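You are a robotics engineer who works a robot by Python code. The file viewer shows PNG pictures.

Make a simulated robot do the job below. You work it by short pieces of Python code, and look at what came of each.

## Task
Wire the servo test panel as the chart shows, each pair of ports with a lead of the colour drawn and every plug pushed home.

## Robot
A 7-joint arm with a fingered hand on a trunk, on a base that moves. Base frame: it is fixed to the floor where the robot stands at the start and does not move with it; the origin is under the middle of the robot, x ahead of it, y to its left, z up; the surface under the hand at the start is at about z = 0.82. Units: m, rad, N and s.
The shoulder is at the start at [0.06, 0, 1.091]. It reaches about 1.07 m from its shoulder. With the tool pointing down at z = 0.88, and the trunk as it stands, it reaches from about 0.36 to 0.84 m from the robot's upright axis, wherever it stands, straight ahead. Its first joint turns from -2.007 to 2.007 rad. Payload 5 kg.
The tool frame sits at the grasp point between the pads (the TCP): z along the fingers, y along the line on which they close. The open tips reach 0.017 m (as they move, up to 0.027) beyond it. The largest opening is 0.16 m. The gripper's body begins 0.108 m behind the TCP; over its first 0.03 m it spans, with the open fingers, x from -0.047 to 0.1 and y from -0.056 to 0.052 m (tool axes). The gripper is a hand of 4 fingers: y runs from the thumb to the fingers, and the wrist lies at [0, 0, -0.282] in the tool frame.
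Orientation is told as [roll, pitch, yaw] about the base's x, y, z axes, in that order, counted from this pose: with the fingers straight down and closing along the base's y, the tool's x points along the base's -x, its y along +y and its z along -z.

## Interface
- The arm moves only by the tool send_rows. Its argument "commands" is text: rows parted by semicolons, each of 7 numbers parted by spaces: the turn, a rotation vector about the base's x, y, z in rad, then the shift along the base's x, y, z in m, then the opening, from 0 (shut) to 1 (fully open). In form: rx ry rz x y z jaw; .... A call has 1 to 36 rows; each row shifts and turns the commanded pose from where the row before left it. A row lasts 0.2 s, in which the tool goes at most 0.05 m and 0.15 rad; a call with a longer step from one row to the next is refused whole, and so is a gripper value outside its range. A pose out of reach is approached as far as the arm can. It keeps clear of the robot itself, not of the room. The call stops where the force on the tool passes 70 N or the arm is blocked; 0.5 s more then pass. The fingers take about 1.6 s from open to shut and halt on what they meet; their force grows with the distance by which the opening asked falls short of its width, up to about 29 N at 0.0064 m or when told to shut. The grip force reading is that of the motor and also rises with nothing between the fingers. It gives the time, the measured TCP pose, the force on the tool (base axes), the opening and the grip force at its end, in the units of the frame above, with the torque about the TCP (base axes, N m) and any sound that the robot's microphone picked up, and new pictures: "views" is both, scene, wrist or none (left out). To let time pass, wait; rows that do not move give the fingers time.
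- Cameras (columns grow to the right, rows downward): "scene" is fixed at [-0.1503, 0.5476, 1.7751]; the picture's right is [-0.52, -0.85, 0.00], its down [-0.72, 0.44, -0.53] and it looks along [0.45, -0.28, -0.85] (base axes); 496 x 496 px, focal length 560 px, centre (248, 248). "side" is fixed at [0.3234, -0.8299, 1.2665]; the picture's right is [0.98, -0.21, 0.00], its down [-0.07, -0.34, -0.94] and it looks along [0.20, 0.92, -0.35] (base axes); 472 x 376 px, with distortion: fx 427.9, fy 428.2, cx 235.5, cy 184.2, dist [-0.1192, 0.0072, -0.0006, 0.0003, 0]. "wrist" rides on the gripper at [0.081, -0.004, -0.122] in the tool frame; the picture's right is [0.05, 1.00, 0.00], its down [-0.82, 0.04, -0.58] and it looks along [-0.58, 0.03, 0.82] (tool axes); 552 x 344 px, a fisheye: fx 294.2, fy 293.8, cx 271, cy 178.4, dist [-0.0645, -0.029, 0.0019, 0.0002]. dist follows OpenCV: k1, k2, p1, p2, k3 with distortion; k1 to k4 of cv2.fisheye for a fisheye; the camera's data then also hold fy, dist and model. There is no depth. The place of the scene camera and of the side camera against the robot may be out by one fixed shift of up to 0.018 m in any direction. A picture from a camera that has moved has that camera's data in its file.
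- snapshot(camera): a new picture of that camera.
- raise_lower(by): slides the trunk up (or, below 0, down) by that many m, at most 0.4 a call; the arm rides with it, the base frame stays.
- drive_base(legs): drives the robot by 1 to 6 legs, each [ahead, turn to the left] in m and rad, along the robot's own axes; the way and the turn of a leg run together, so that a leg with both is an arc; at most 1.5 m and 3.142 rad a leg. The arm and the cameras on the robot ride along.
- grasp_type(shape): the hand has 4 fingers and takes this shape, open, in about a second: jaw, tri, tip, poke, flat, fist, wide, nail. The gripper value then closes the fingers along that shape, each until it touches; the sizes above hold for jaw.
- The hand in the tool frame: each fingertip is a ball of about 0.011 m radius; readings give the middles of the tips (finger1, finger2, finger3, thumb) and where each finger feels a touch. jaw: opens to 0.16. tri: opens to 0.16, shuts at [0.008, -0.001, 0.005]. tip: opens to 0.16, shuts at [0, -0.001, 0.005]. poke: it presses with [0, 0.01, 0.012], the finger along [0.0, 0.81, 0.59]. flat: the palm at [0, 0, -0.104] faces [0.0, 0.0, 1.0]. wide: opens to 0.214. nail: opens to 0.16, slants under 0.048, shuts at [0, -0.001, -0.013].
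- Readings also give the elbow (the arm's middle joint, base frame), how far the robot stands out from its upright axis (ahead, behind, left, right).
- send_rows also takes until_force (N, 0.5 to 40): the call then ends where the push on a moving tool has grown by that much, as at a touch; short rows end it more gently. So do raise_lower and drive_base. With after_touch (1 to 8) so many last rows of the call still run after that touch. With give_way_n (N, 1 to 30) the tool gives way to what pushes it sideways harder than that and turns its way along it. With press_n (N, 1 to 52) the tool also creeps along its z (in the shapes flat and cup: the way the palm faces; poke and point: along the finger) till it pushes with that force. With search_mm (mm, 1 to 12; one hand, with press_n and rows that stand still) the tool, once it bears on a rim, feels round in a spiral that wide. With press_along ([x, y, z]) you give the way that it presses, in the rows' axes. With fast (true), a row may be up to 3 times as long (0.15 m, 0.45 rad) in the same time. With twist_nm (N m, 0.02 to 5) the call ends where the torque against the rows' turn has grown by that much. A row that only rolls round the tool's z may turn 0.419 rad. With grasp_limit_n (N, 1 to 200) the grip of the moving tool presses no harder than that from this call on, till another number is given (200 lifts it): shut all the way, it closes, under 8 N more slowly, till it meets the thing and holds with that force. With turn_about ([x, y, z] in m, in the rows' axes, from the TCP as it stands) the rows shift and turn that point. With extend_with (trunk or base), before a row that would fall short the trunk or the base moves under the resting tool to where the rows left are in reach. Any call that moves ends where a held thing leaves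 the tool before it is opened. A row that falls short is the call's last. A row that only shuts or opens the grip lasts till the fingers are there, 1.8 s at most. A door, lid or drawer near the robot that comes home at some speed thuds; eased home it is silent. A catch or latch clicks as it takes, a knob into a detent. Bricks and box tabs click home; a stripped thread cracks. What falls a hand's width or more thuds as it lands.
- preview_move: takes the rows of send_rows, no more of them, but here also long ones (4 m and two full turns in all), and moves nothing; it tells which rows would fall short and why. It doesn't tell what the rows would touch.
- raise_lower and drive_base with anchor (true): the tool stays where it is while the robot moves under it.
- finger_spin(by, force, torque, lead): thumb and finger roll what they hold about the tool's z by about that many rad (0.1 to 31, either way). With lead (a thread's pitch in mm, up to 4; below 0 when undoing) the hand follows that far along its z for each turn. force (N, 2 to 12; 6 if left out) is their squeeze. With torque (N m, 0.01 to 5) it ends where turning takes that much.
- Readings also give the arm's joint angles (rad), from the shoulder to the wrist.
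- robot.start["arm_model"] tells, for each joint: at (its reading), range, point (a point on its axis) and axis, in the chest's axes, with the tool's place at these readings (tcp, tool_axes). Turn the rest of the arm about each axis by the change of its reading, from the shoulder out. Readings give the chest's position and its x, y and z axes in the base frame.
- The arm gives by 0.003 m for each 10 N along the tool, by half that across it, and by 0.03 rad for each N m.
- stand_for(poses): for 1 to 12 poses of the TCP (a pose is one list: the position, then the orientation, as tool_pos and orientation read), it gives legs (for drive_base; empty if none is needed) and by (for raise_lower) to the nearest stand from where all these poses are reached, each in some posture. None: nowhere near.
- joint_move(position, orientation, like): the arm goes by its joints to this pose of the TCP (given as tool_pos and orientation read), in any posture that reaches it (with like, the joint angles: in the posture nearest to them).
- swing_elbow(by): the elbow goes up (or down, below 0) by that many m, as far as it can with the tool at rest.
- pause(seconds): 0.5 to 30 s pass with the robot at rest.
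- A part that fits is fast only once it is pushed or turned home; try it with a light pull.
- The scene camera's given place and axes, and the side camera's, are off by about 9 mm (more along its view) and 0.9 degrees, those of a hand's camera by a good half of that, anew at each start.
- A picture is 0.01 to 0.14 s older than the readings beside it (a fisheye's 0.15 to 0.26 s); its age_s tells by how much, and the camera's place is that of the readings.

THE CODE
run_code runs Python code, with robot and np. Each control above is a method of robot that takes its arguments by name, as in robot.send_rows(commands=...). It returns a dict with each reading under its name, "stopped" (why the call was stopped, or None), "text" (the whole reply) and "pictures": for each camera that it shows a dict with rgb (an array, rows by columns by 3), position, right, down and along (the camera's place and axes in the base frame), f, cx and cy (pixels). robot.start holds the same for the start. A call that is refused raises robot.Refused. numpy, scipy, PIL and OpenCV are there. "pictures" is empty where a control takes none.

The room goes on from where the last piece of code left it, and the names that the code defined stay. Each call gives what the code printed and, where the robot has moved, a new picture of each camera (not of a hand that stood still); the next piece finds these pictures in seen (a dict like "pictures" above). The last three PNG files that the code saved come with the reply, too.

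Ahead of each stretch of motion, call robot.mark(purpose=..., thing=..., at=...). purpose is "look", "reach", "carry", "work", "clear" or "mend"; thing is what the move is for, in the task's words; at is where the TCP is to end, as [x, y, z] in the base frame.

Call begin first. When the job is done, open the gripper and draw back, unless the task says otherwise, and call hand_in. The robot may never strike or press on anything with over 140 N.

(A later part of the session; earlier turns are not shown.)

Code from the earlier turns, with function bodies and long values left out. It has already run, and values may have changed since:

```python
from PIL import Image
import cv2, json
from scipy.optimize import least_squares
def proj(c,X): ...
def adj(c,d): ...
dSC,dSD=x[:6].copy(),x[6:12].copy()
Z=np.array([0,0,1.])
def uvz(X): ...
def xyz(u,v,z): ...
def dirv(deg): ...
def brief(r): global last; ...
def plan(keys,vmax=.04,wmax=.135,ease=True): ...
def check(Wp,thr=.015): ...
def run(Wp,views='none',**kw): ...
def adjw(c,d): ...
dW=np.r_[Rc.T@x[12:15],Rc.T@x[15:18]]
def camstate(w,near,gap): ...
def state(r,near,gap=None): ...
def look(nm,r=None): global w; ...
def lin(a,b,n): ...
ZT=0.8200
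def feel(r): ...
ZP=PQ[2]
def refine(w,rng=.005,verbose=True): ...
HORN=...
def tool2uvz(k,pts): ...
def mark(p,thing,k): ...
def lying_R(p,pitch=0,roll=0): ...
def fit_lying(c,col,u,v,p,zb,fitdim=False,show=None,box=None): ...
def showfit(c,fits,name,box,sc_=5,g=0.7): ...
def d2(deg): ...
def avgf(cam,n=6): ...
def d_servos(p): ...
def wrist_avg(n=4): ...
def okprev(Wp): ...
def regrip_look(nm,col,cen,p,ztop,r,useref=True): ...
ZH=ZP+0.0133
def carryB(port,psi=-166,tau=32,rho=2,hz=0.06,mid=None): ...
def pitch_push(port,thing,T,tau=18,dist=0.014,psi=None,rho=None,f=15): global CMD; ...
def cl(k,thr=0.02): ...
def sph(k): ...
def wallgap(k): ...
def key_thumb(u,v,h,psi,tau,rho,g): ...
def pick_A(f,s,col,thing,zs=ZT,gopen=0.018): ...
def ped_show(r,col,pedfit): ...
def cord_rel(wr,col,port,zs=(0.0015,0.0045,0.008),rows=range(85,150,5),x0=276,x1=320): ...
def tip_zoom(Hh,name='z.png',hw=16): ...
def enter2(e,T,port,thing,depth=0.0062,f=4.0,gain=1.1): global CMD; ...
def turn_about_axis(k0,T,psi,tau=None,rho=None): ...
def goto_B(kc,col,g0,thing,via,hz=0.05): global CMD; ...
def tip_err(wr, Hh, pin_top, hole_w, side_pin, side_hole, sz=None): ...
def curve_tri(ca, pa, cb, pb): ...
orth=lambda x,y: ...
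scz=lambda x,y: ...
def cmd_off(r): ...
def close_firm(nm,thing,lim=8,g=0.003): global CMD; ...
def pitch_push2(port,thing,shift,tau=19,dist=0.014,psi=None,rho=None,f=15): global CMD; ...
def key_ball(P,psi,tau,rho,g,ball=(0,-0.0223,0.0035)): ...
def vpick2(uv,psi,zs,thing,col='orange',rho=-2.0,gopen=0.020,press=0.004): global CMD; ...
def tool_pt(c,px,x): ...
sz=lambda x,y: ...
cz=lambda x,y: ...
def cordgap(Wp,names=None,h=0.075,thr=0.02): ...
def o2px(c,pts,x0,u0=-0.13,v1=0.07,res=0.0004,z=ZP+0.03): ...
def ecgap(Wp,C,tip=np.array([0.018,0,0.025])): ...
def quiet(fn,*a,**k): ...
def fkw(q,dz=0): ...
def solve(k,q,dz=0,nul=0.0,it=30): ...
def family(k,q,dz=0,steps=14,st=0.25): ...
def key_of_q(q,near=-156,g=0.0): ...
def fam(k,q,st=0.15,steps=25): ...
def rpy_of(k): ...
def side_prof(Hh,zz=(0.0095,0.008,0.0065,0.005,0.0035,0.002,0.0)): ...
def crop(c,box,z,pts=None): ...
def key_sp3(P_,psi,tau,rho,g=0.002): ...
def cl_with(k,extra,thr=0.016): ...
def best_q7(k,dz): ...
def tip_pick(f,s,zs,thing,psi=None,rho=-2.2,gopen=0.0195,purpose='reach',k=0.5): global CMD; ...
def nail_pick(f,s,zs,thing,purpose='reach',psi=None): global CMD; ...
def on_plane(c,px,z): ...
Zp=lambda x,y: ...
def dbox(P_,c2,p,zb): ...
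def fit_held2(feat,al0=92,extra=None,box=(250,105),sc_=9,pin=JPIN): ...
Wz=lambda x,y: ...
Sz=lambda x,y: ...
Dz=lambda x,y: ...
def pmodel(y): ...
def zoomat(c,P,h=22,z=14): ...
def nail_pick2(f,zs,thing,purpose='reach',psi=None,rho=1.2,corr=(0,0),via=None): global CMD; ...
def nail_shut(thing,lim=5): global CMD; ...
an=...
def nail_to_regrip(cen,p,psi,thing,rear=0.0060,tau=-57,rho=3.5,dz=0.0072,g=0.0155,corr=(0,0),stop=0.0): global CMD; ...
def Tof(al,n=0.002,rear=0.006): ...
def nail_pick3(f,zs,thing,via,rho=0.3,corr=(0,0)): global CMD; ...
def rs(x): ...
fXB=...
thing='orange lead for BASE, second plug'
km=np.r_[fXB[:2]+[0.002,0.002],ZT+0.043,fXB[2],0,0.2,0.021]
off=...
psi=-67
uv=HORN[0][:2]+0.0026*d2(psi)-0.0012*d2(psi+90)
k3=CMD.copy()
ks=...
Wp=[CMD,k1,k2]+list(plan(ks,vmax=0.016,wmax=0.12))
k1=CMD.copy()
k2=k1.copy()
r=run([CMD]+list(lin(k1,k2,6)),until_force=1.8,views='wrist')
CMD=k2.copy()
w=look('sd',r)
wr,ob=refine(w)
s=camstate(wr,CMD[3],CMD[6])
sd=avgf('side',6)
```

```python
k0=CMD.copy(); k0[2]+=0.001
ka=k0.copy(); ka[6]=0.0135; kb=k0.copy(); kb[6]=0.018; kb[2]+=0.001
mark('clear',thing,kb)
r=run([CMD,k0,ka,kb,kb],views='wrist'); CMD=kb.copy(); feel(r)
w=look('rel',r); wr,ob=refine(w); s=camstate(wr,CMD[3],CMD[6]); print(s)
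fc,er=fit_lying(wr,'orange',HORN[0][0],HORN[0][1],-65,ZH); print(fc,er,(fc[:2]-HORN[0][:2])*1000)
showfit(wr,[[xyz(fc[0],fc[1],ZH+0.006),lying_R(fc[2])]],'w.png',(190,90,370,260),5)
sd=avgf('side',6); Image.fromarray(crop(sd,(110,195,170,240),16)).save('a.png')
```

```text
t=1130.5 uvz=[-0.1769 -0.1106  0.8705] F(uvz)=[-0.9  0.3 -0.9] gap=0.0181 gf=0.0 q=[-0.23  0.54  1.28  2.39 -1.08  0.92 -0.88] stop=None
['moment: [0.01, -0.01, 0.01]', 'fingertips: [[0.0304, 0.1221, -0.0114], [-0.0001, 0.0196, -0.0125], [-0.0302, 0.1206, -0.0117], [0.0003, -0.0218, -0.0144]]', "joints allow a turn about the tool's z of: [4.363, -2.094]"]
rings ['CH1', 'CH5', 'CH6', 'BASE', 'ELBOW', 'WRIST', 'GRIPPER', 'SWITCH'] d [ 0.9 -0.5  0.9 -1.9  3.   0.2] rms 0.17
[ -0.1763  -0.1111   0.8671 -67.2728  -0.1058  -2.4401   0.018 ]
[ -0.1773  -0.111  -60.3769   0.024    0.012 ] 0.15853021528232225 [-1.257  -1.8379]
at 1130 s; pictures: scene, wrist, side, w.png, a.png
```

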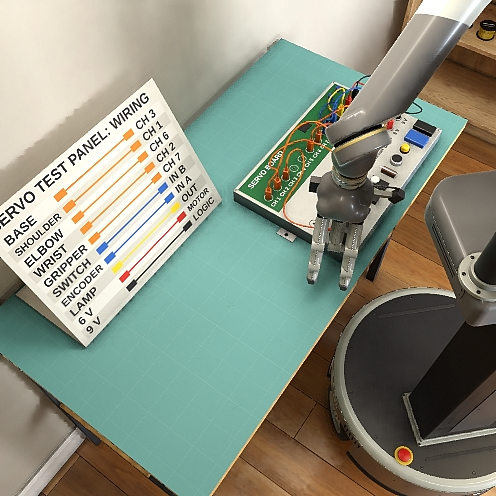

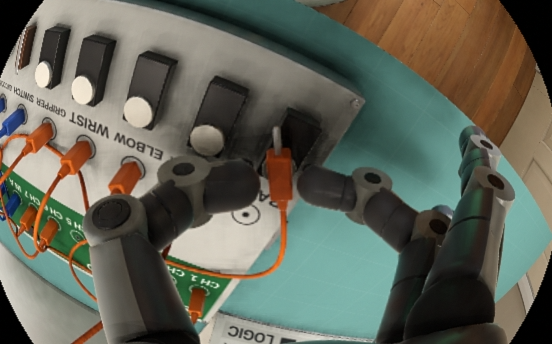

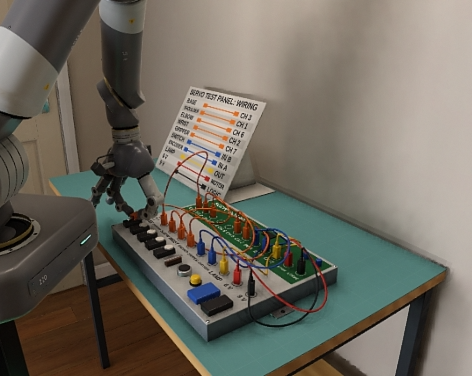

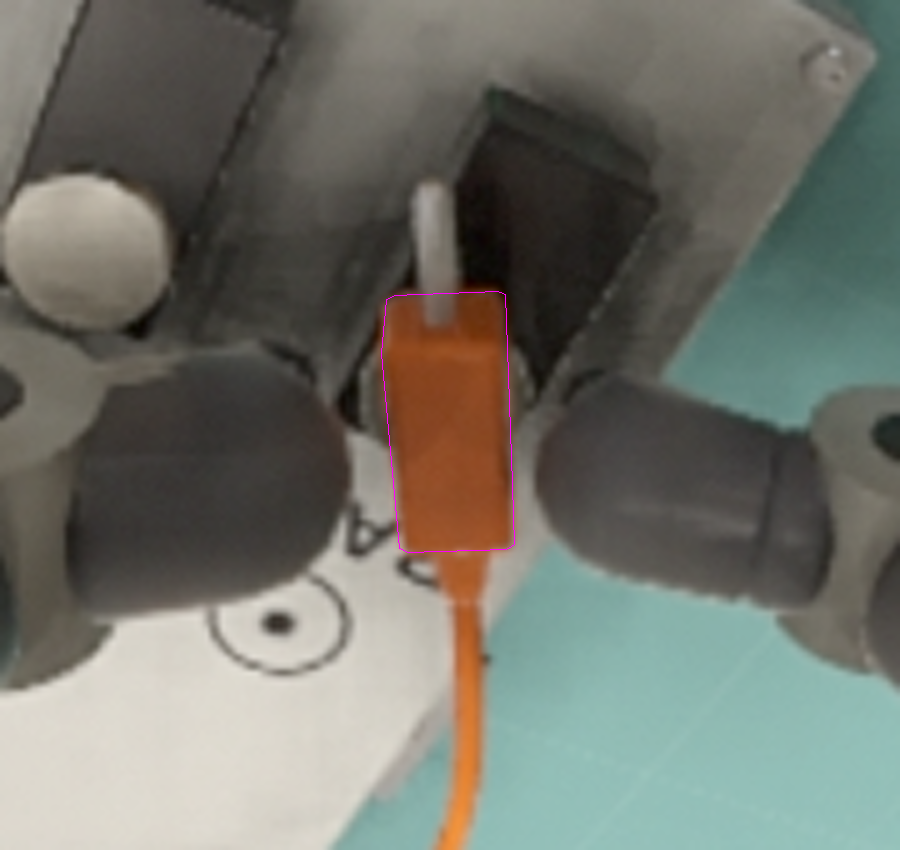

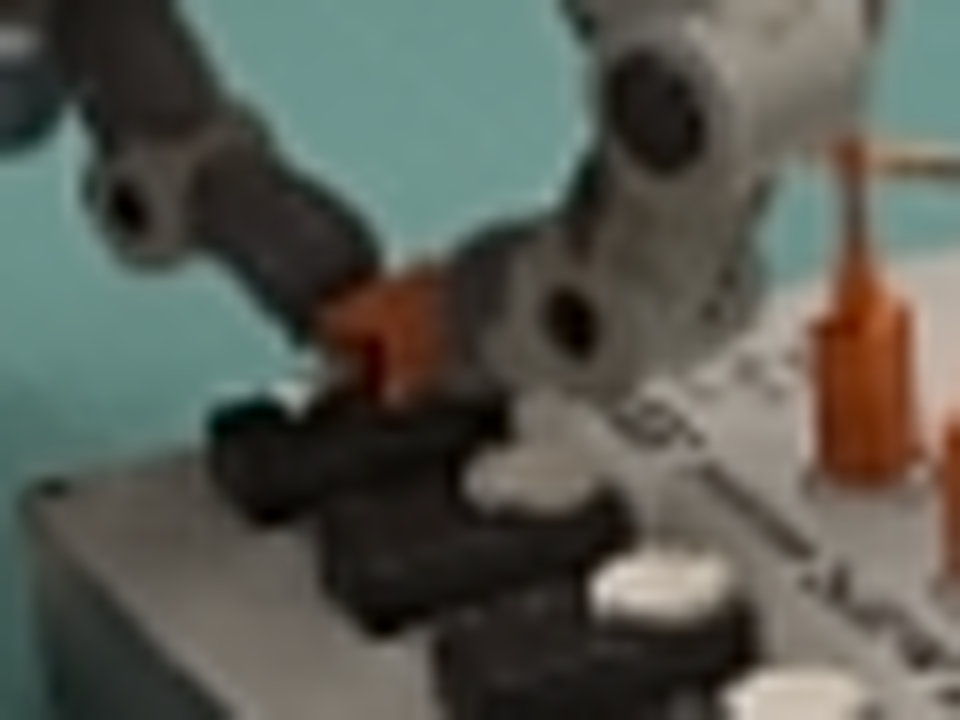

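```python
k1=CMD.copy(); k1[2]+=0.014; k1[6]=0.025
k2=np.array([-0.187,-0.111,ZP+0.070,-70,-14,1,0.04])
Wa=list(plan([CMD,k1,k2],vmax=0.016,wmax=0.13)); ko=k2.copy(); ko[6]=0.16
if okprev(Wa):
    mark('clear',thing,k2); r=run(Wa); CMD=k2.copy(); feel(r)
    r=robot.grasp_type(shape='tip'); brief(r); CMD=ko.copy()
    w=look('top'); wr,ob=refine(w); fc,er=fit_lying(wr,'orange',fc[0],fc[1],fc[2],ZH); print('plug now',fc[:3],er)
    im=crop(wr,(130,40,430,330),3,[xyz(HORN[0][0]+0.0085*np.cos(a),HORN[0][1]+0.0085*np.sin(a),ZH) for a in an]); Image.fromarray(im).save('w.png')
    sd=adj(avgf('side',8),dSD); Image.fromarray(crop(sd,(110,140,245,250),8)).save('a.png')
def gaps(k):
    th=np.array([[0,-0.0168,0.0035]]); fi=np.array([[0,0.0143,0.0056]]); fn=np.array([[x,0.012,0.0182] for x in np.linspace(-0.007,0.007,7)])
    return (d_servos(tool2uvz(k,th)).min()-0.0111, d_servos(tool2uvz(k,fi)).min()-0.0100, d_servos(tool2uvz(k,fn)).min())
res=[]
for psi_ in (-54,-60,-66):
  for rho in (-3,0,3):
    for rr in (0.0045,0.006):
      for lat in (-0.0035,-0.002,-0.0005):
        uv=fc[:2]-(0.012-rr)*d2(fc[2])+lat*d2(fc[2]+90)
        for z in np.arange(0.005,0.016,0.0002):
            k=np.r_[uv,ZH+z,psi_,-59,rho,0.01]; g_=gaps(k)
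            if min(g_)>=0: break
        hb=(tool2uvz(k,[[0,-0.0168,0.0035],[0,0.0143,0.0056]])[:,2]-ZH)*1000
        res.append((round(hb.mean(),1),hb.round(1).tolist(),round(z*1000,1),psi_,rho,rr,lat,int(np.argmin(g_))))
for x in sorted(res)[:22]: print(x)
```

```text
every row is in reach
t=1132.2 uvz=[-0.1877 -0.1097  0.9316] F(uvz)=[-0.1  0.5  0.1] gap=0.0381 gf=0.0 q=[-0.23  0.61  1.32  2.14 -0.92  1.35 -1.23] stop=None
['moment: [0.01, 0.02, 0.02]', 'fingertips: [[0.0295, 0.1246, -0.0141], [-0.0003, 0.0305, -0.0116], [-0.0304, 0.1251, -0.0148], [0.0001, -0.0316, -0.0144]]', "joints allow a turn about the tool's z of: [4.712, -1.92]"]
t=1133.1 uvz=[-0.1874 -0.1096  0.9313] F(uvz)=[0.4 0.  0.3] gap=0.1587 gf=0.0 q=[-0.23  0.61  1.32  2.14 -0.92  1.35 -1.23] stop=None
rings ['CH1', 'CH2', 'CH6', 'INA', 'BASE', 'SHOULDER', 'WRIST', 'GRIPPER', 'SWITCH', 'ENCODER'] d [ 1.5  1.9  2.  -1.1  3.2 -0.9] rms 0.13
plug now [ -0.1774  -0.1114 -60.5948] 0.11656537101849643
(np.float64(7.5), [8.8, 6.1], np.float64(8.2), -54, -3, 0.0045, -0.002, 0)
(np.float64(7.7), [9.0, 6.3], np.float64(8.4), -60, -3, 0.0045, -0.0005, 0)
(np.float64(7.9), [9.2, 6.5], np.float64(8.6), -66, -3, 0.0045, -0.0005, 0)
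(np.float64(7.9), [9.2, 6.5], np.float64(8.6), -60, -3, 0.0045, -0.002, 0)
(np.float64(8.0), [8.5, 7.5], np.float64(8.8), -54, 0, 0.0045, -0.0005, 2)
(np.float64(8.1), [9.4, 6.7], np.float64(8.8), -66, -3, 0.006, -0.0005, 0)
(np.float64(8.1), [9.4, 6.7], np.float64(8.8), -60, -3, 0.006, -0.0005, 2)
(np.float64(8.1), [9.4, 6.7], np.float64(8.8), -54, -3, 0.0045, -0.0035, 0)
(np.float64(8.1), [9.4, 6.7], np.float64(8.8), -54, -3, 0.006, -0.002, 0)
(np.float64(8.2), [8.7, 7.7], np.float64(9.0), -54, 0, 0.0045, -0.002, 0)
(np.float64(8.4), [8.9, 7.9], np.float64(9.2), -60, 0, 0.0045, -0.0005, 0)
(np.float64(8.5), [9.8, 7.1], np.float64(9.2), -66, -3, 0.0045, -0.002, 0)
(np.float64(8.5), [9.8, 7.1], np.float64(9.2), -60, -3, 0.006, -0.002, 0)
(np.float64(8.7), [8.5, 9.0], np.float64(9.6), -54, 3, 0.0045, -0.0005, 0)
(np.float64(8.7), [10.0, 7.3], np.float64(9.4), -66, -3, 0.006, -0.002, 0)
(np.float64(8.7), [10.0, 7.3], np.float64(9.4), -60, -3, 0.0045, -0.0035, 0)
(np.float64(8.7), [10.0, 7.3], np.float64(9.4), -54, -3, 0.006, -0.0035, 0)
(np.float64(8.8), [9.3, 8.3], np.float64(9.6), -66, 0, 0.0045, -0.0005, 0)
(np.float64(8.8), [9.3, 8.3], np.float64(9.6), -66, 0, 0.006, -0.0005, 0)
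(np.float64(8.8), [9.3, 8.3], np.float64(9.6), -60, 0, 0.0045, -0.002, 0)
(np.float64(8.8), [9.3, 8.3], np.float64(9.6), -60, 0, 0.006, -0.0005, 0)
(np.float64(8.8), [9.3, 8.3], np.float64(9.6), -54, 0, 0.006, -0.002, 0)
at 1133 s; pictures: scene, wrist, side, w.png, a.png
```

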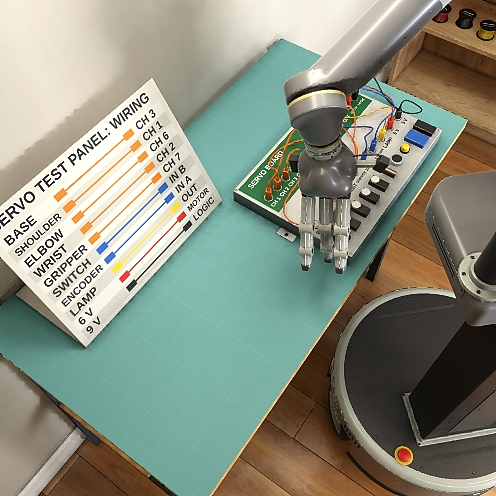

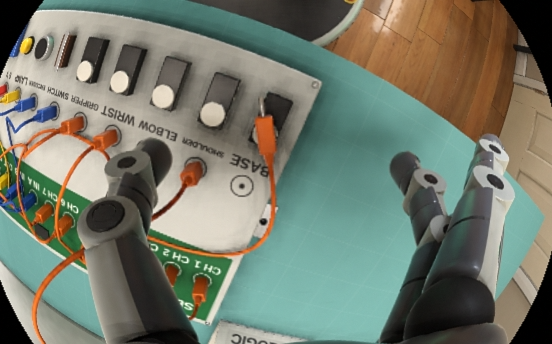

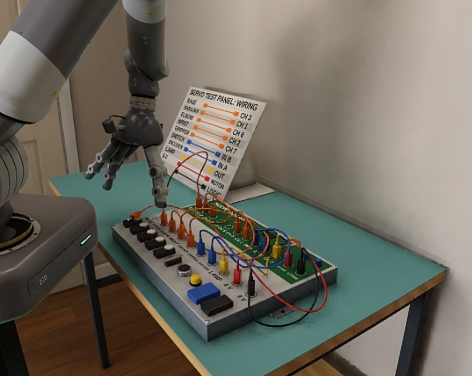

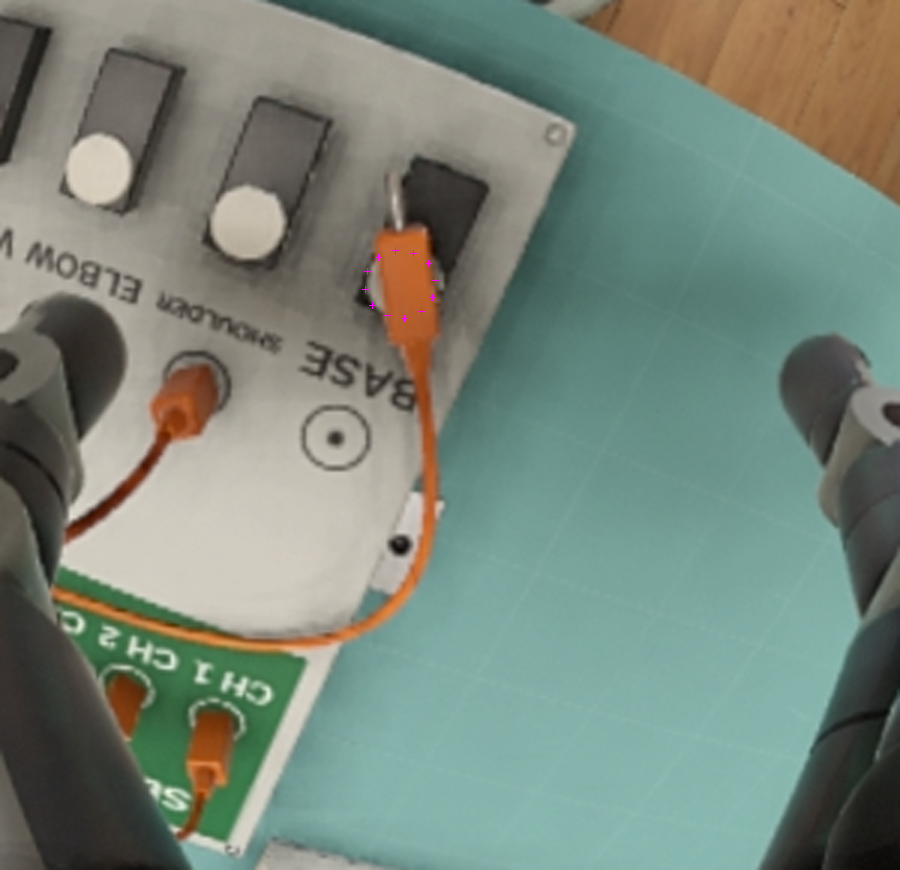

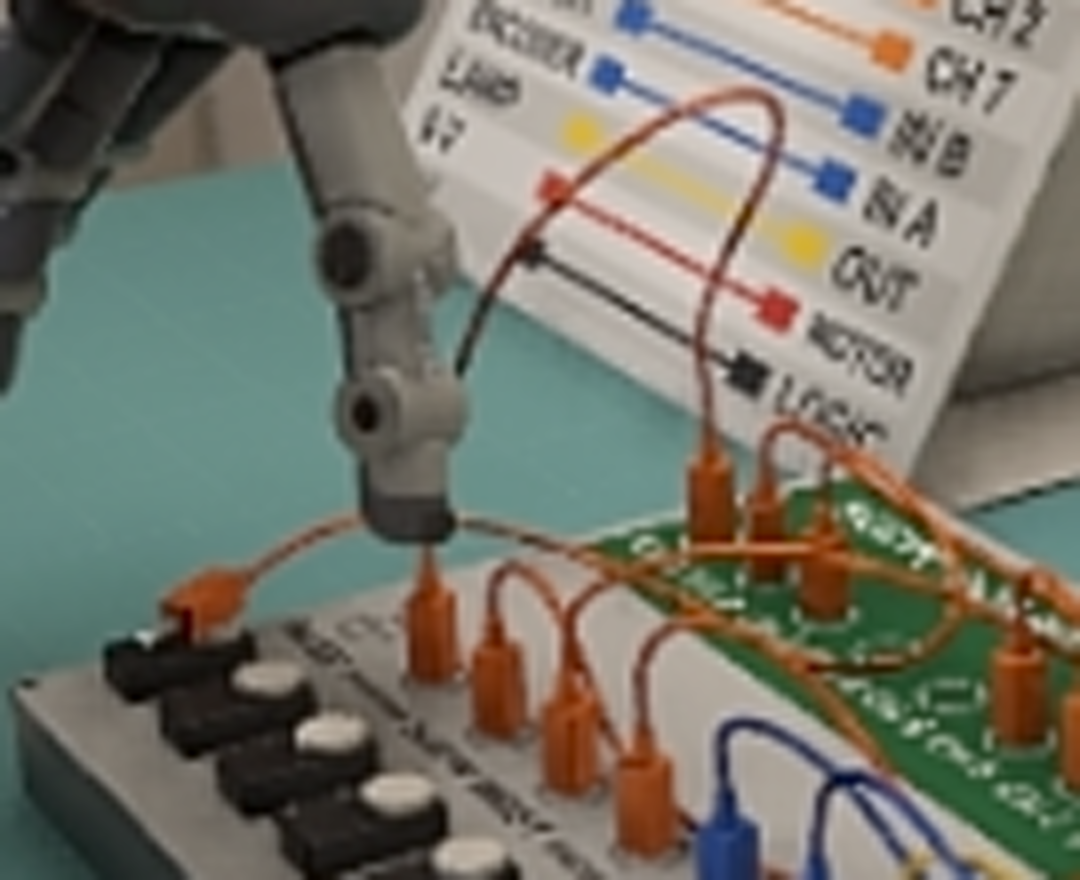

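```python
pY=fc[2]; psi=-58
uv=fc[:2]-(0.012-0.0050)*d2(pY)-0.0012*d2(pY+90)+0.0015*d2(pY)
k3=np.array([uv[0],uv[1],ZH+0.0072,psi,-59,-1.5,0.019])
km=k3.copy(); km[2]=ZP+0.066; km[4]=-54; km[:2]+=[-0.008,-0.002]; km[3]=-56
kn=k3.copy(); kn[2]+=0.009
A=lin(CMD,km,8); A[:,6]=0.019; A[:,3]=np.interp(np.arange(9),[0,3,8],[CMD[3],CMD[3]+1,km[3]])
Wb=list(A)+list(plan([km,kn],vmax=0.009))[1:]
check(Wb+[k3],0.006); cordgap(Wb[4:],h=0.09,thr=0.012)
if okprev(Wb+[k3]):
    mark('reach',thing,k3)
    r=run(Wb+[kn],views='wrist',grasp_limit_n=17); CMD=kn.copy(); feel(r)
    f,s,rear,left,ab=regrip_look('rg','orange',fc[:2],pY,ZH,r); print(s,CMD)
    Image.fromarray(crop(avgf('side',8),(110,185,180,240),14)).save('a.png')
```

```text
rows 15 tight: {'fing/servos': (3, 15), 'thumb/servos': (0, 15)}
cords: {'thk/SHOULDER': (8, 0)}
every row is in reach
t=1136.6 uvz=[-0.1823 -0.1029  0.8878] F(uvz)=[-0.9  0.7  0.1] gap=0.0191 gf=0.1 q=[-0.82  1.07  0.79  1.57 -1.29  2.33 -1.94] stop=None
['moment: [0.01, 0.02, -0.04]', 'fingertips: [[0.0295, 0.1232, -0.0127], [0.0004, 0.0202, 0.0064], [-0.0303, 0.1248, -0.0148], [0.0005, -0.0229, 0.0043]]', "joints allow a turn about the tool's z of: [5.76, -1.047]"]
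rings ['CH3', 'CH4', 'CH5', 'CH6', 'BASE', 'WRIST'] d [ 1.3 -0.2  0.   1.5 -4.3 -2.9] rms 0.11
plug [ -0.1743  -0.1101 -58.2425] rms 0.12 from rear 5.0 left 2.7 above axis 11.0 relyaw -0.2
[ -0.1802  -0.1057   0.8873 -57.1102 -59.104   -2.5168   0.019 ] [ -0.1811  -0.1072   0.886  -58.     -59.      -1.5      0.019 ]
at 1137 s; pictures: scene, wrist, side, w.png, a.png
```

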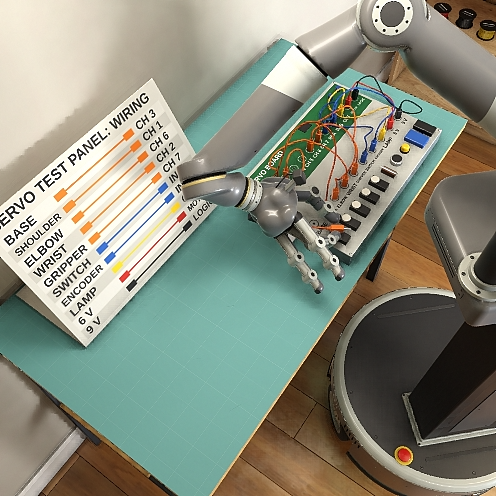

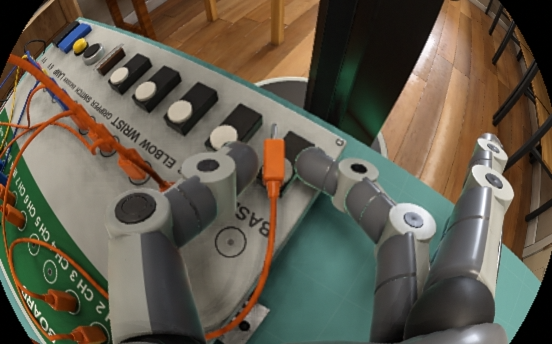

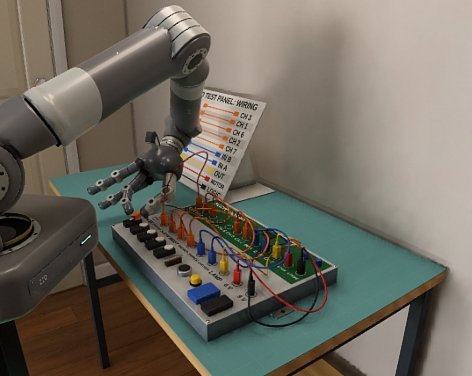

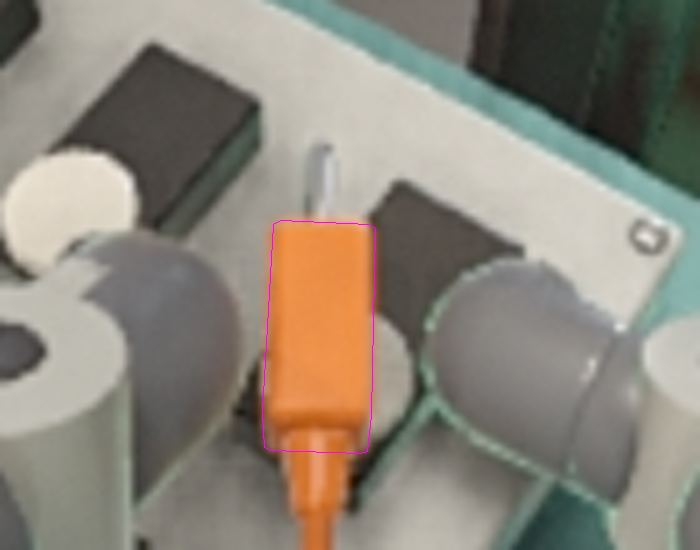

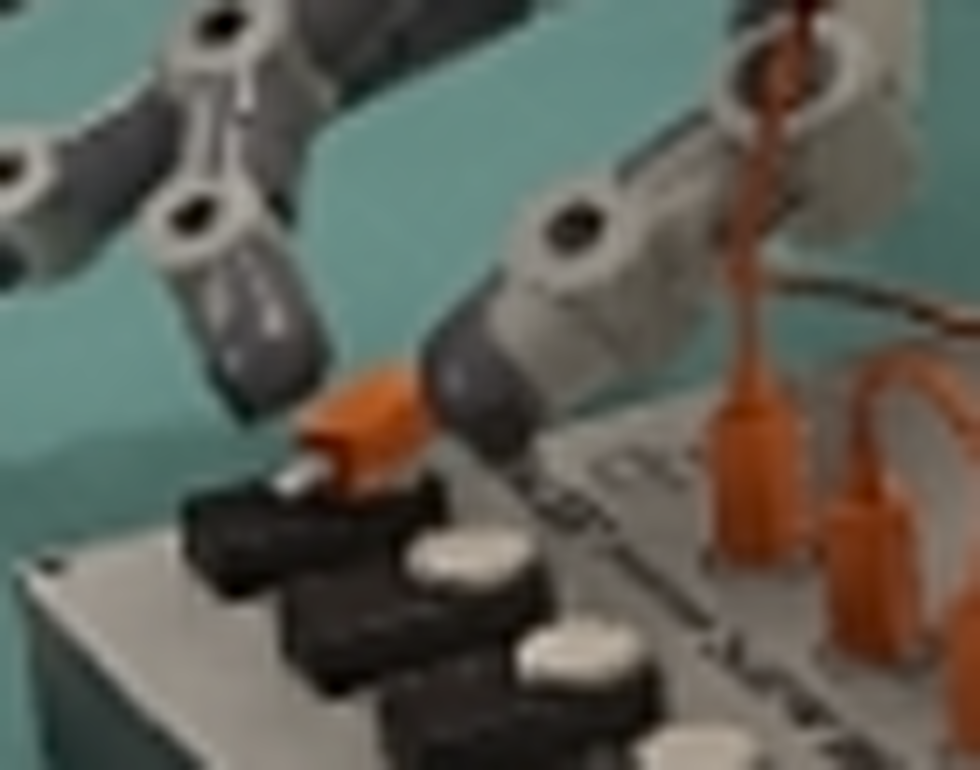

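```python
wv=adjw(wrist_avg(6),dW); wv['rgb']=wv['rgb'].astype(np.uint8); wr,ob=refine(wv); sdc=adj(avgf('side',10),dSD)
Fw={k_:np.array(v_,float)/5-0.5+np.array([210,95]) for k_,v_ in dict(tip=(321,147),fl=(279,224),fr=(371,227),rl=(273,414),rr=(365,419)).items()}
Fs={k_:np.array(v_,float)/14-0.5+np.array([110,185]) for k_,v_ in dict(tip=(286,485),fr=(302,436),fl=(352,447),rr=(385,374)).items()}
def pm(y):
    ax=dirv(y[3])*np.cos(np.radians(y[4]))-Z*np.sin(np.radians(y[4])); lf=dirv(y[3]+90); up=np.cross(ax,lf)
    return xyz(y[0]/1000,y[1]/1000,ZH+y[2]/1000),ax,lf,up
def rs(y):
    c,ax,lf,up=pm(y); o=[]
    P=dict(tip=c+ax*0.025,fl=c+ax*0.0118+lf*0.0055+up*0.0058,fr=c+ax*0.0118-lf*0.0055+up*0.0058,rl=c-ax*0.0118+lf*0.0055+up*0.0058,rr=c-ax*0.0118-lf*0.0055+up*0.0058)
    for k_,v_ in Fw.items(): o+=list((proj(wr,P[k_])[0]-v_)/0.4)
    for k_,v_ in Fs.items(): o+=list((proj(sdc,P[k_])[0]+y[5:7]-v_)/0.5)
    o+=list(y[5:7]/0.4)
    return np.array(o)
so=least_squares(rs,[-175,-110,8,-58,15,0,0]); y=so.x; print(y.round(2),np.sqrt(np.diag(np.linalg.inv(so.jac.T@so.jac))).round(2),so.fun.round(1))
c,ax,lf,up=pm(y); tgt=uvz(c-ax*0.0062); s=camstate(wr,CMD[3],CMD[6]); print('pinch target',tgt,'dz',(tgt[2]-ZH)*1000,'now',s,'state',state(r,CMD[3]))
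d_=tgt-s[:3]; print('fwd,left,up mm',d_[:2]@d2(psi)*1000,d_[:2]@d2(psi+90)*1000,d_[2]*1000)
```

```text
rings ['CH3', 'CH4', 'CH5', 'CH6', 'BASE', 'WRIST'] d [ 1.3 -0.2  0.   1.5 -4.3 -2.9] rms 0.11
[-173.67 -111.15    4.51  -57.05   -6.49    0.45   -0.15] [0.3  0.45 0.91 0.39 0.98 0.22 0.37] [ 1.6  0.7 -1.5 -0.1 -0.6 -0.7 -1.5  0.9  1.9 -0.6 -1.1  0.9 -0.6 -1.2  0.5 -1.2 -0.3  1.9  1.1 -0.4]
pinch target [-0.177  -0.106   0.8736] dz 3.809739333377915 now [ -0.1802  -0.1057   0.8873 -57.1102 -59.104   -2.5168   0.019 ] state [ -0.1797  -0.1071   0.8863 -56.9424 -59.21    -2.35     0.0191]
fwd,left,up mm 1.9904502296637507 2.5626025046443344 -13.716191494313247
at 1137 s; pictures: none, as the robot has not moved
```

```python
def drawplug(c_,y,box,z,col=(255,0,255)):
    im=crop(c_,box,z).copy(); c,ax,lf,up=pm(y)
    V_=np.array([c+ax*0.012*i+lf*0.006*j+up*0.006*k for i in(-1,1) for j in(-1,1) for k in(-1,1)]); q=((proj(c_,V_)-box[:2]+.5)*z).astype(int)
    for a in range(8):
        for b in range(a):
            if bin(a^b).count('1')==1: cv2.line(im,tuple(map(int,q[a])),tuple(map(int,q[b])),col,1)
    t=((proj(c_,np.array([c+ax*0.012,c+ax*0.0255]))-box[:2]+.5)*z).astype(int); cv2.line(im,tuple(map(int,t[0])),tuple(map(int,t[1])),col,1)
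    return im
bs=np.array([124,205,148,226]); bw=np.array([252,118,298,200]); ims=[]
for pit,h in ((-6.5,4.5),(0,6),(12,7.8)):
    def r2(x):
        yy=[x[0],x[1],h,x[2],pit,0,0]; return rs(np.array(yy))[:10]
    s2=least_squares(r2,[-175,-110,-58]); yy=np.array([s2.x[0],s2.x[1],h,s2.x[2],pit,0,0]); print(pit,yy.round(1),rs(yy).round(1))
    a_=drawplug(sdc,yy,bs,18); b_=drawplug(wr,yy,bw,7); cv_=np.zeros((378+574,432,3),np.uint8); cv_[:378]=a_; cv_[378:,:b_.shape[1]]=b_; ims.append(cv_)
Image.fromarray(np.hstack(ims)).save('a.png')
```

```text
-6.5 [-173.7 -111.2    4.5  -57.1   -6.5    0.     0. ] [ 1.6  0.7 -1.5 -0.2 -0.5 -0.8 -1.4  0.9  1.9 -0.6 -2.   1.2 -1.5 -0.9 -0.4 -0.9 -1.2  2.2  0.   0. ]
0 [-174.3 -110.3    6.   -57.1    0.     0.     0. ] [ 1.6  6.7 -1.5  0.7 -0.5  0.1 -1.8 -2.3  2.3 -3.8 -1.4  2.  -1.3 -1.2 -0.3 -1.2 -1.1 -0.2  0.   0. ]
12 [-175.  -109.1    7.8  -57.1   12.     0.     0. ] [  1.3  20.4  -1.5   4.   -0.6   3.4  -2.3 -10.5   3.1 -11.9  -0.1   4.1  -1.   -0.7   0.   -0.7  -1.4  -3.5   0.    0. ]
at 1137 s; pictures: a.png
```

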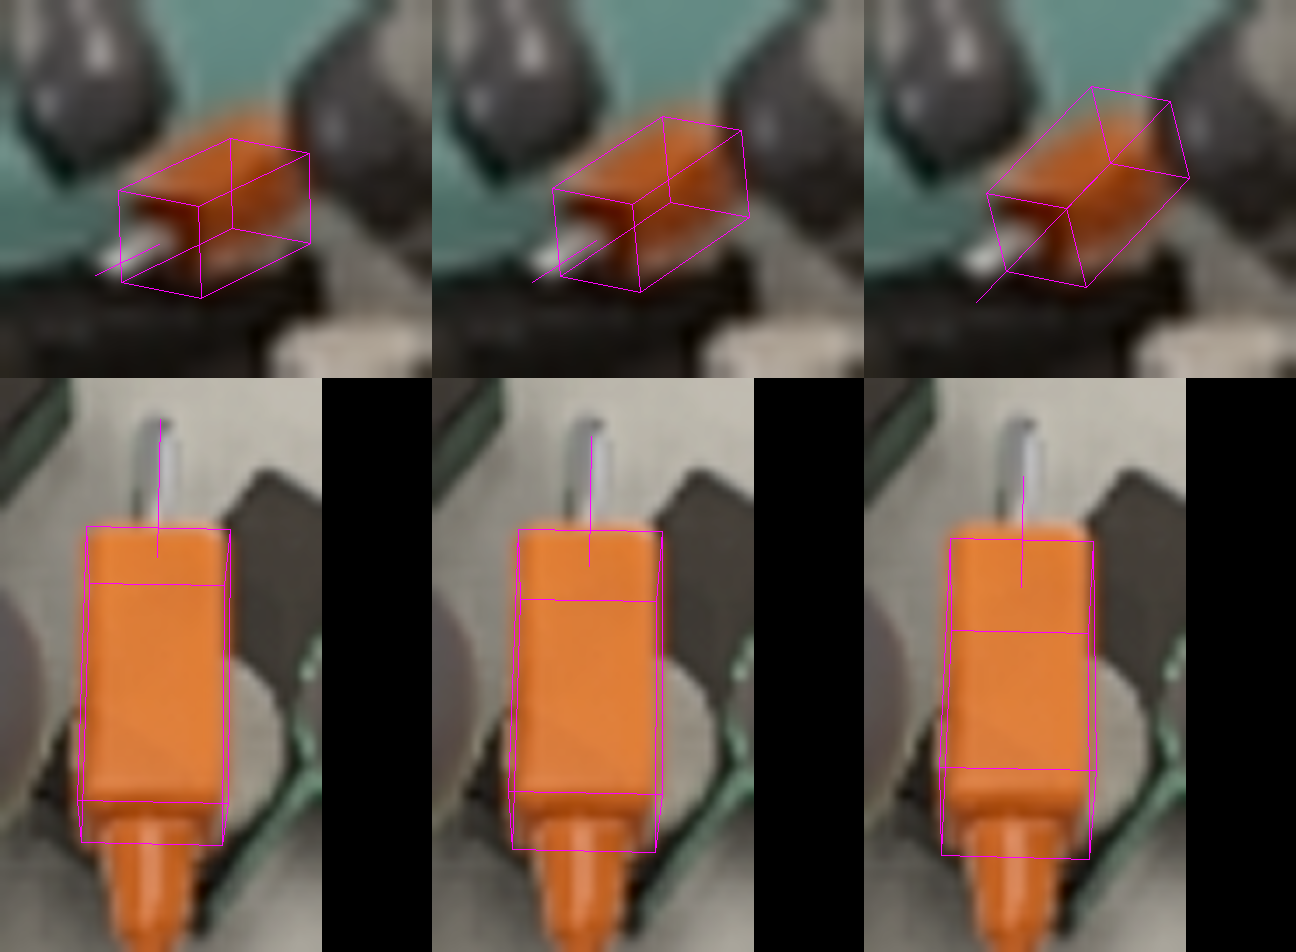

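```python
k3=CMD.copy(); k3[:2]+=0.0002*d2(psi)+0.0003*d2(psi+90); k3[2]-=0.0096; k3[5]=-1.0
km=k3.copy(); km[2]+=0.005
mark('reach',thing,k3)
r=run([CMD,km,(km+k3)/2,k3,k3],views='wrist'); CMD=k3.copy(); feel(r)
f,s,rear,left,ab=regrip_look('rg','orange',f[:2],f[2],ZH,r); print(s,CMD)
if 0.0035<rear<0.0075 and abs(left)<0.004 and -0.001<ab<0.003:
    k2=CMD.copy(); k2[6]=0.003; k2[:2]+=(0.005-rear)*d2(CMD[3])
    k1=k2.copy(); k1[6]=0.015
    r=run([CMD,k1,k2,k2,k2],grasp_limit_n=9,views='wrist'); CMD=k2.copy(); feel(r)
    f,s,rear,left,ab=regrip_look('rg2','orange',f[:2]-0.002*d2(CMD[3]+90),f[2],ZH,r); print(s,CMD)
```

```text
t=1137.4 uvz=[-0.1833 -0.103   0.8807] F(uvz)=[-0.3  0.   0.9] gap=0.0189 gf=0.0 q=[-0.82  1.08  0.79  1.56 -1.28  2.3  -1.93] stop=None
['moment: [0.03, 0.03, -0.02]', 'fingertips: [[0.0295, 0.1232, -0.0127], [0.0004, 0.0202, 0.0064], [-0.0303, 0.1248, -0.0148], [0.0005, -0.0229, 0.0043]]', "joints allow a turn about the tool's z of: [5.76, -1.047]"]
rings ['CH3', 'CH4', 'CH5', 'CH6', 'BASE', 'ELBOW'] d [ 2.4  0.3  2.  -1.3 -1.  -2.4] rms 0.05
plug [ -0.174   -0.1105 -58.1664] rms 0.11 from rear 4.5 left 2.6 above axis 3.8 relyaw -0.2
[ -0.1801  -0.1054   0.8799 -57.0965 -58.8158  -1.8218   0.019 ] [ -0.1808  -0.1072   0.8764 -58.     -59.      -1.       0.019 ]
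at 1137 s; pictures: scene, wrist, side, w.png
```

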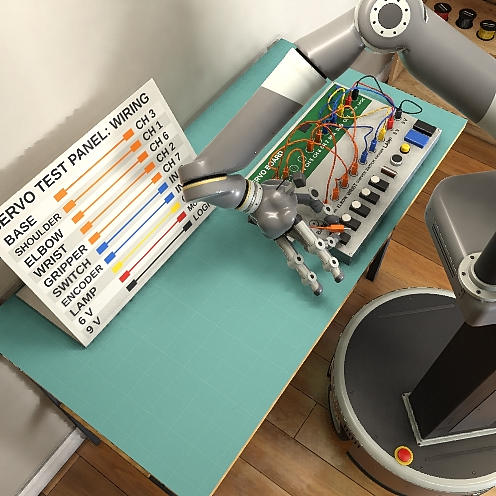

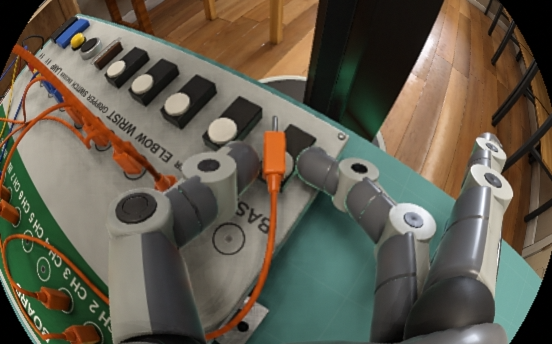

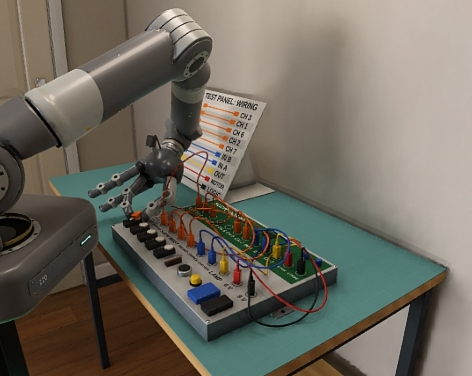

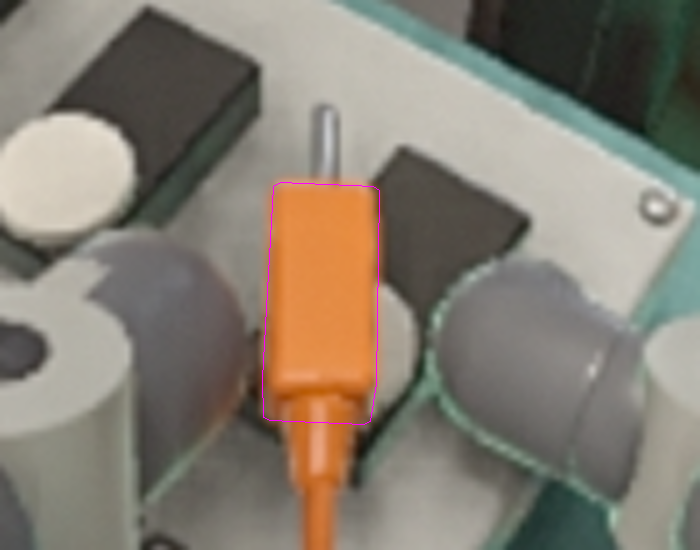

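```python
k1=CMD.copy(); k1[2]-=0.0021; k1[:2]+=0.0007*d2(CMD[3])
k1b=k1.copy(); k1b[6]=0.015; k2=k1.copy(); k2[6]=0.003
mark('reach',thing,k2)
r=run([CMD,k1,k1,k1b,k2,k2,k2],grasp_limit_n=9,views='wrist'); CMD=k2.copy(); feel(r)
f,s,rear,left,ab=regrip_look('rg2','orange',f[:2]-0.002*d2(CMD[3]+90),f[2],ZH,r); print(s,CMD)
```

```text
t=1139.1 uvz=[-0.1832 -0.1026  0.8773] F(uvz)=[-0.9  0.6  2.3] gap=0.0176 gf=5.5 q=[-0.82  1.09  0.8   1.57 -1.28  2.3  -1.92] stop=None
['moment: [-0.03, 0.0, -0.04]', 'fingertips: [[0.03, 0.1127, -0.0044], [-0.0004, 0.0172, 0.006], [-0.0297, 0.1049, -0.0004], [-0.0004, -0.0206, 0.0038]]', 'touch: [-, [-0.0002, 0.0147, 0.0177], -, [-0.0055, -0.0142, 0.0115]]', "joints allow a turn about the tool's z of: [5.76, -1.047]"]
rings ['CH3', 'CH4', 'CH5', 'CH6', 'BASE', 'ELBOW'] d [ 1.1  1.   0.  -0.9 -1.3 -3.4] rms 0.07
plug [ -0.1741  -0.1106 -59.0103] rms 0.13 from rear 4.8 left 2.9 above axis 0.2 relyaw -1.0
[ -0.1803  -0.1059   0.8763 -57.145  -58.8212  -1.8915   0.003 ] [ -0.1804  -0.1078   0.8743 -58.     -59.      -1.       0.003 ]
at 1139 s; pictures: scene, wrist, side, w.png
```

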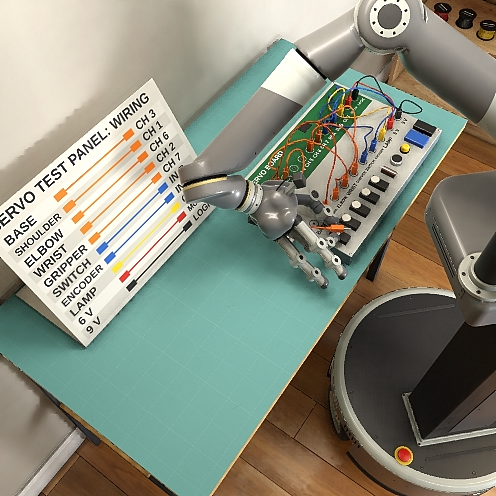

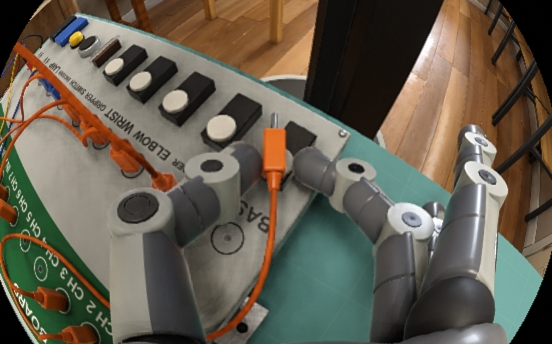

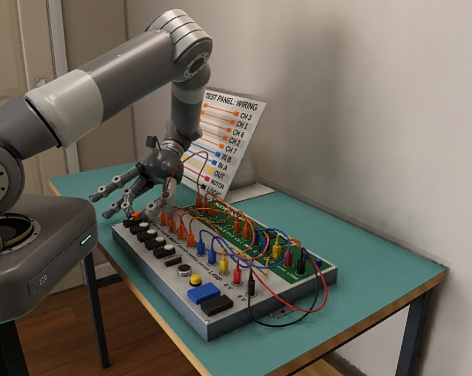

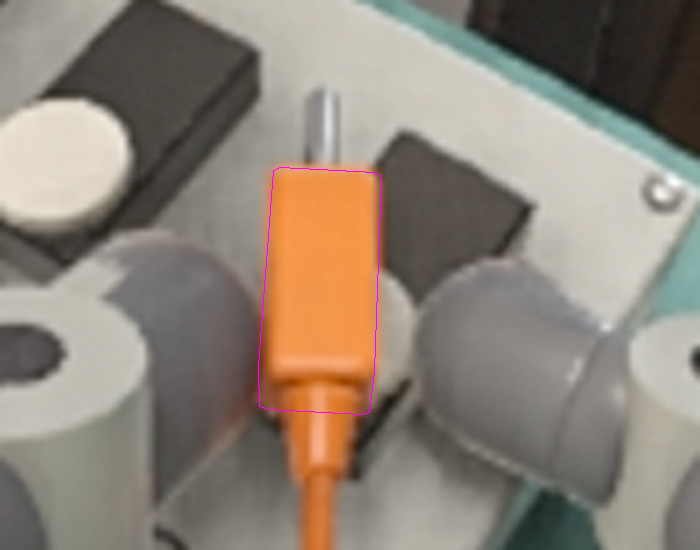

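```python
k2=CMD.copy(); k2[6]=0.0; k2[2]+=0.0030; k2[3]=-63.5; k2[:2]+=-0.0006*d2(CMD[3]+90)
mark('reach',thing,k2)
r=run([CMD,(CMD+k2)/2,k2,k2,k2],grasp_limit_n=10,views='wrist'); CMD=k2.copy(); feel(r)
f,s,rear,left,ab=regrip_look('rg2','orange',f[:2],-60,ZH,r); print(s,CMD)
```

```text
t=1140.4 uvz=[-0.1827 -0.1044  0.8802] F(uvz)=[-2.4  0.   0. ] gap=0.0138 gf=4.9 q=[-0.77  1.09  0.81  1.57 -1.21  2.26 -1.85] stop=None
['moment: [0.02, -0.03, -0.02]', 'fingertips: [[0.0301, 0.1128, -0.0049], [-0.0006, 0.0143, 0.0052], [-0.0301, 0.1055, -0.0013], [-0.0007, -0.0175, 0.0036]]', 'touch: [-, [-0.0018, 0.009, 0.0118], -, [-0.0035, -0.0094, 0.0061]]', "joints allow a turn about the tool's z of: [5.76, -1.222]"]
rings ['CH3', 'CH4', 'CH5', 'CH6', 'BASE'] d [ 1.3  1.  -0.4 -0.6 -1.9 -2.8] rms 0.08
plug [ -0.176   -0.1142 -59.1017] rms 0.12 from rear 3.4 left 0.2 above axis 3.0 relyaw 4.4
[ -0.1806  -0.107    0.8788 -62.8779 -58.7343  -1.5169   0.    ] [ -0.1809  -0.1081   0.8773 -63.5    -59.      -1.       0.    ]
at 1140 s; pictures: scene, wrist, side, w.png
```

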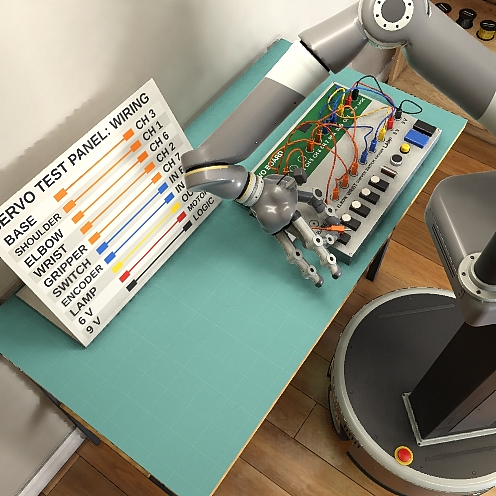

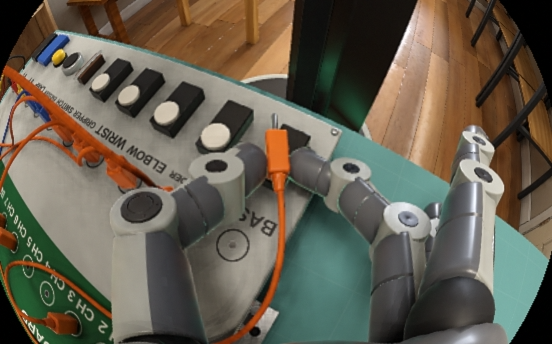

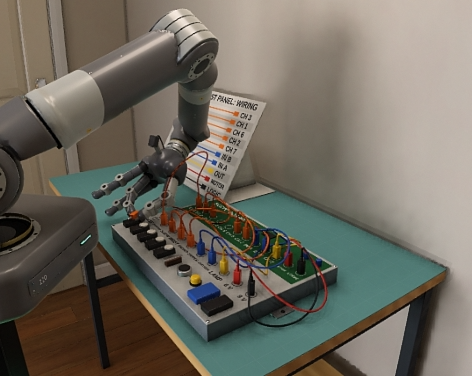

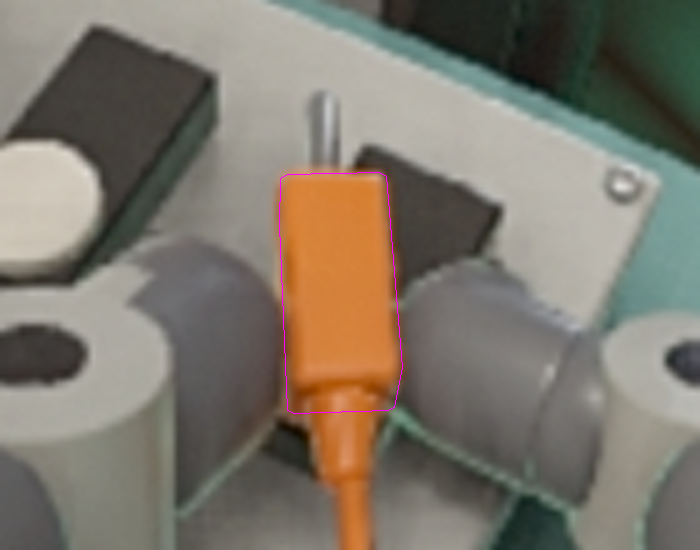

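```python
k1=CMD.copy(); k1[:2]-=0.002*d2(-60); k2=CMD.copy(); k2[:2]-=0.005*d2(-60); k2[3]=-61; k3=k2.copy(); k3[2]+=0.004; k3[:2]-=0.001*d2(-60)
mark('carry',thing,k3)
r=run([CMD,k1,k2,k2,k3,k3],grasp_limit_n=18,views='wrist'); CMD=k3.copy(); feel(r)
w=look('rg3',r); wa=wrist_avg(6)
Image.fromarray(crop(wa,(250,105,310,205),9)).save('w.png')
Image.fromarray(crop(avgf('side',8),(110,185,180,240),14)).save('a.png')
```

```text
t=1141.6 uvz=[-0.185  -0.0986  0.8843] F(uvz)=[-0.8 -0.9 -0.3] gap=0.0104 gf=8.0 q=[-0.8   1.08  0.8   1.55 -1.25  2.3  -1.91] stop=None
['moment: [0.0, 0.0, 0.01]', 'fingertips: [[0.0302, 0.095, 0.0048], [0.0001, 0.0133, 0.0049], [-0.03, 0.095, 0.0046], [0.0006, -0.0171, 0.0047]]', 'touch: [-, [-0.0001, 0.0044, 0.0049], -, [0.0003, -0.0073, 0.0046]]', "joints allow a turn about the tool's z of: [5.76, -1.047]"]
at 1142 s; pictures: scene, wrist, side, w.png, a.png
```

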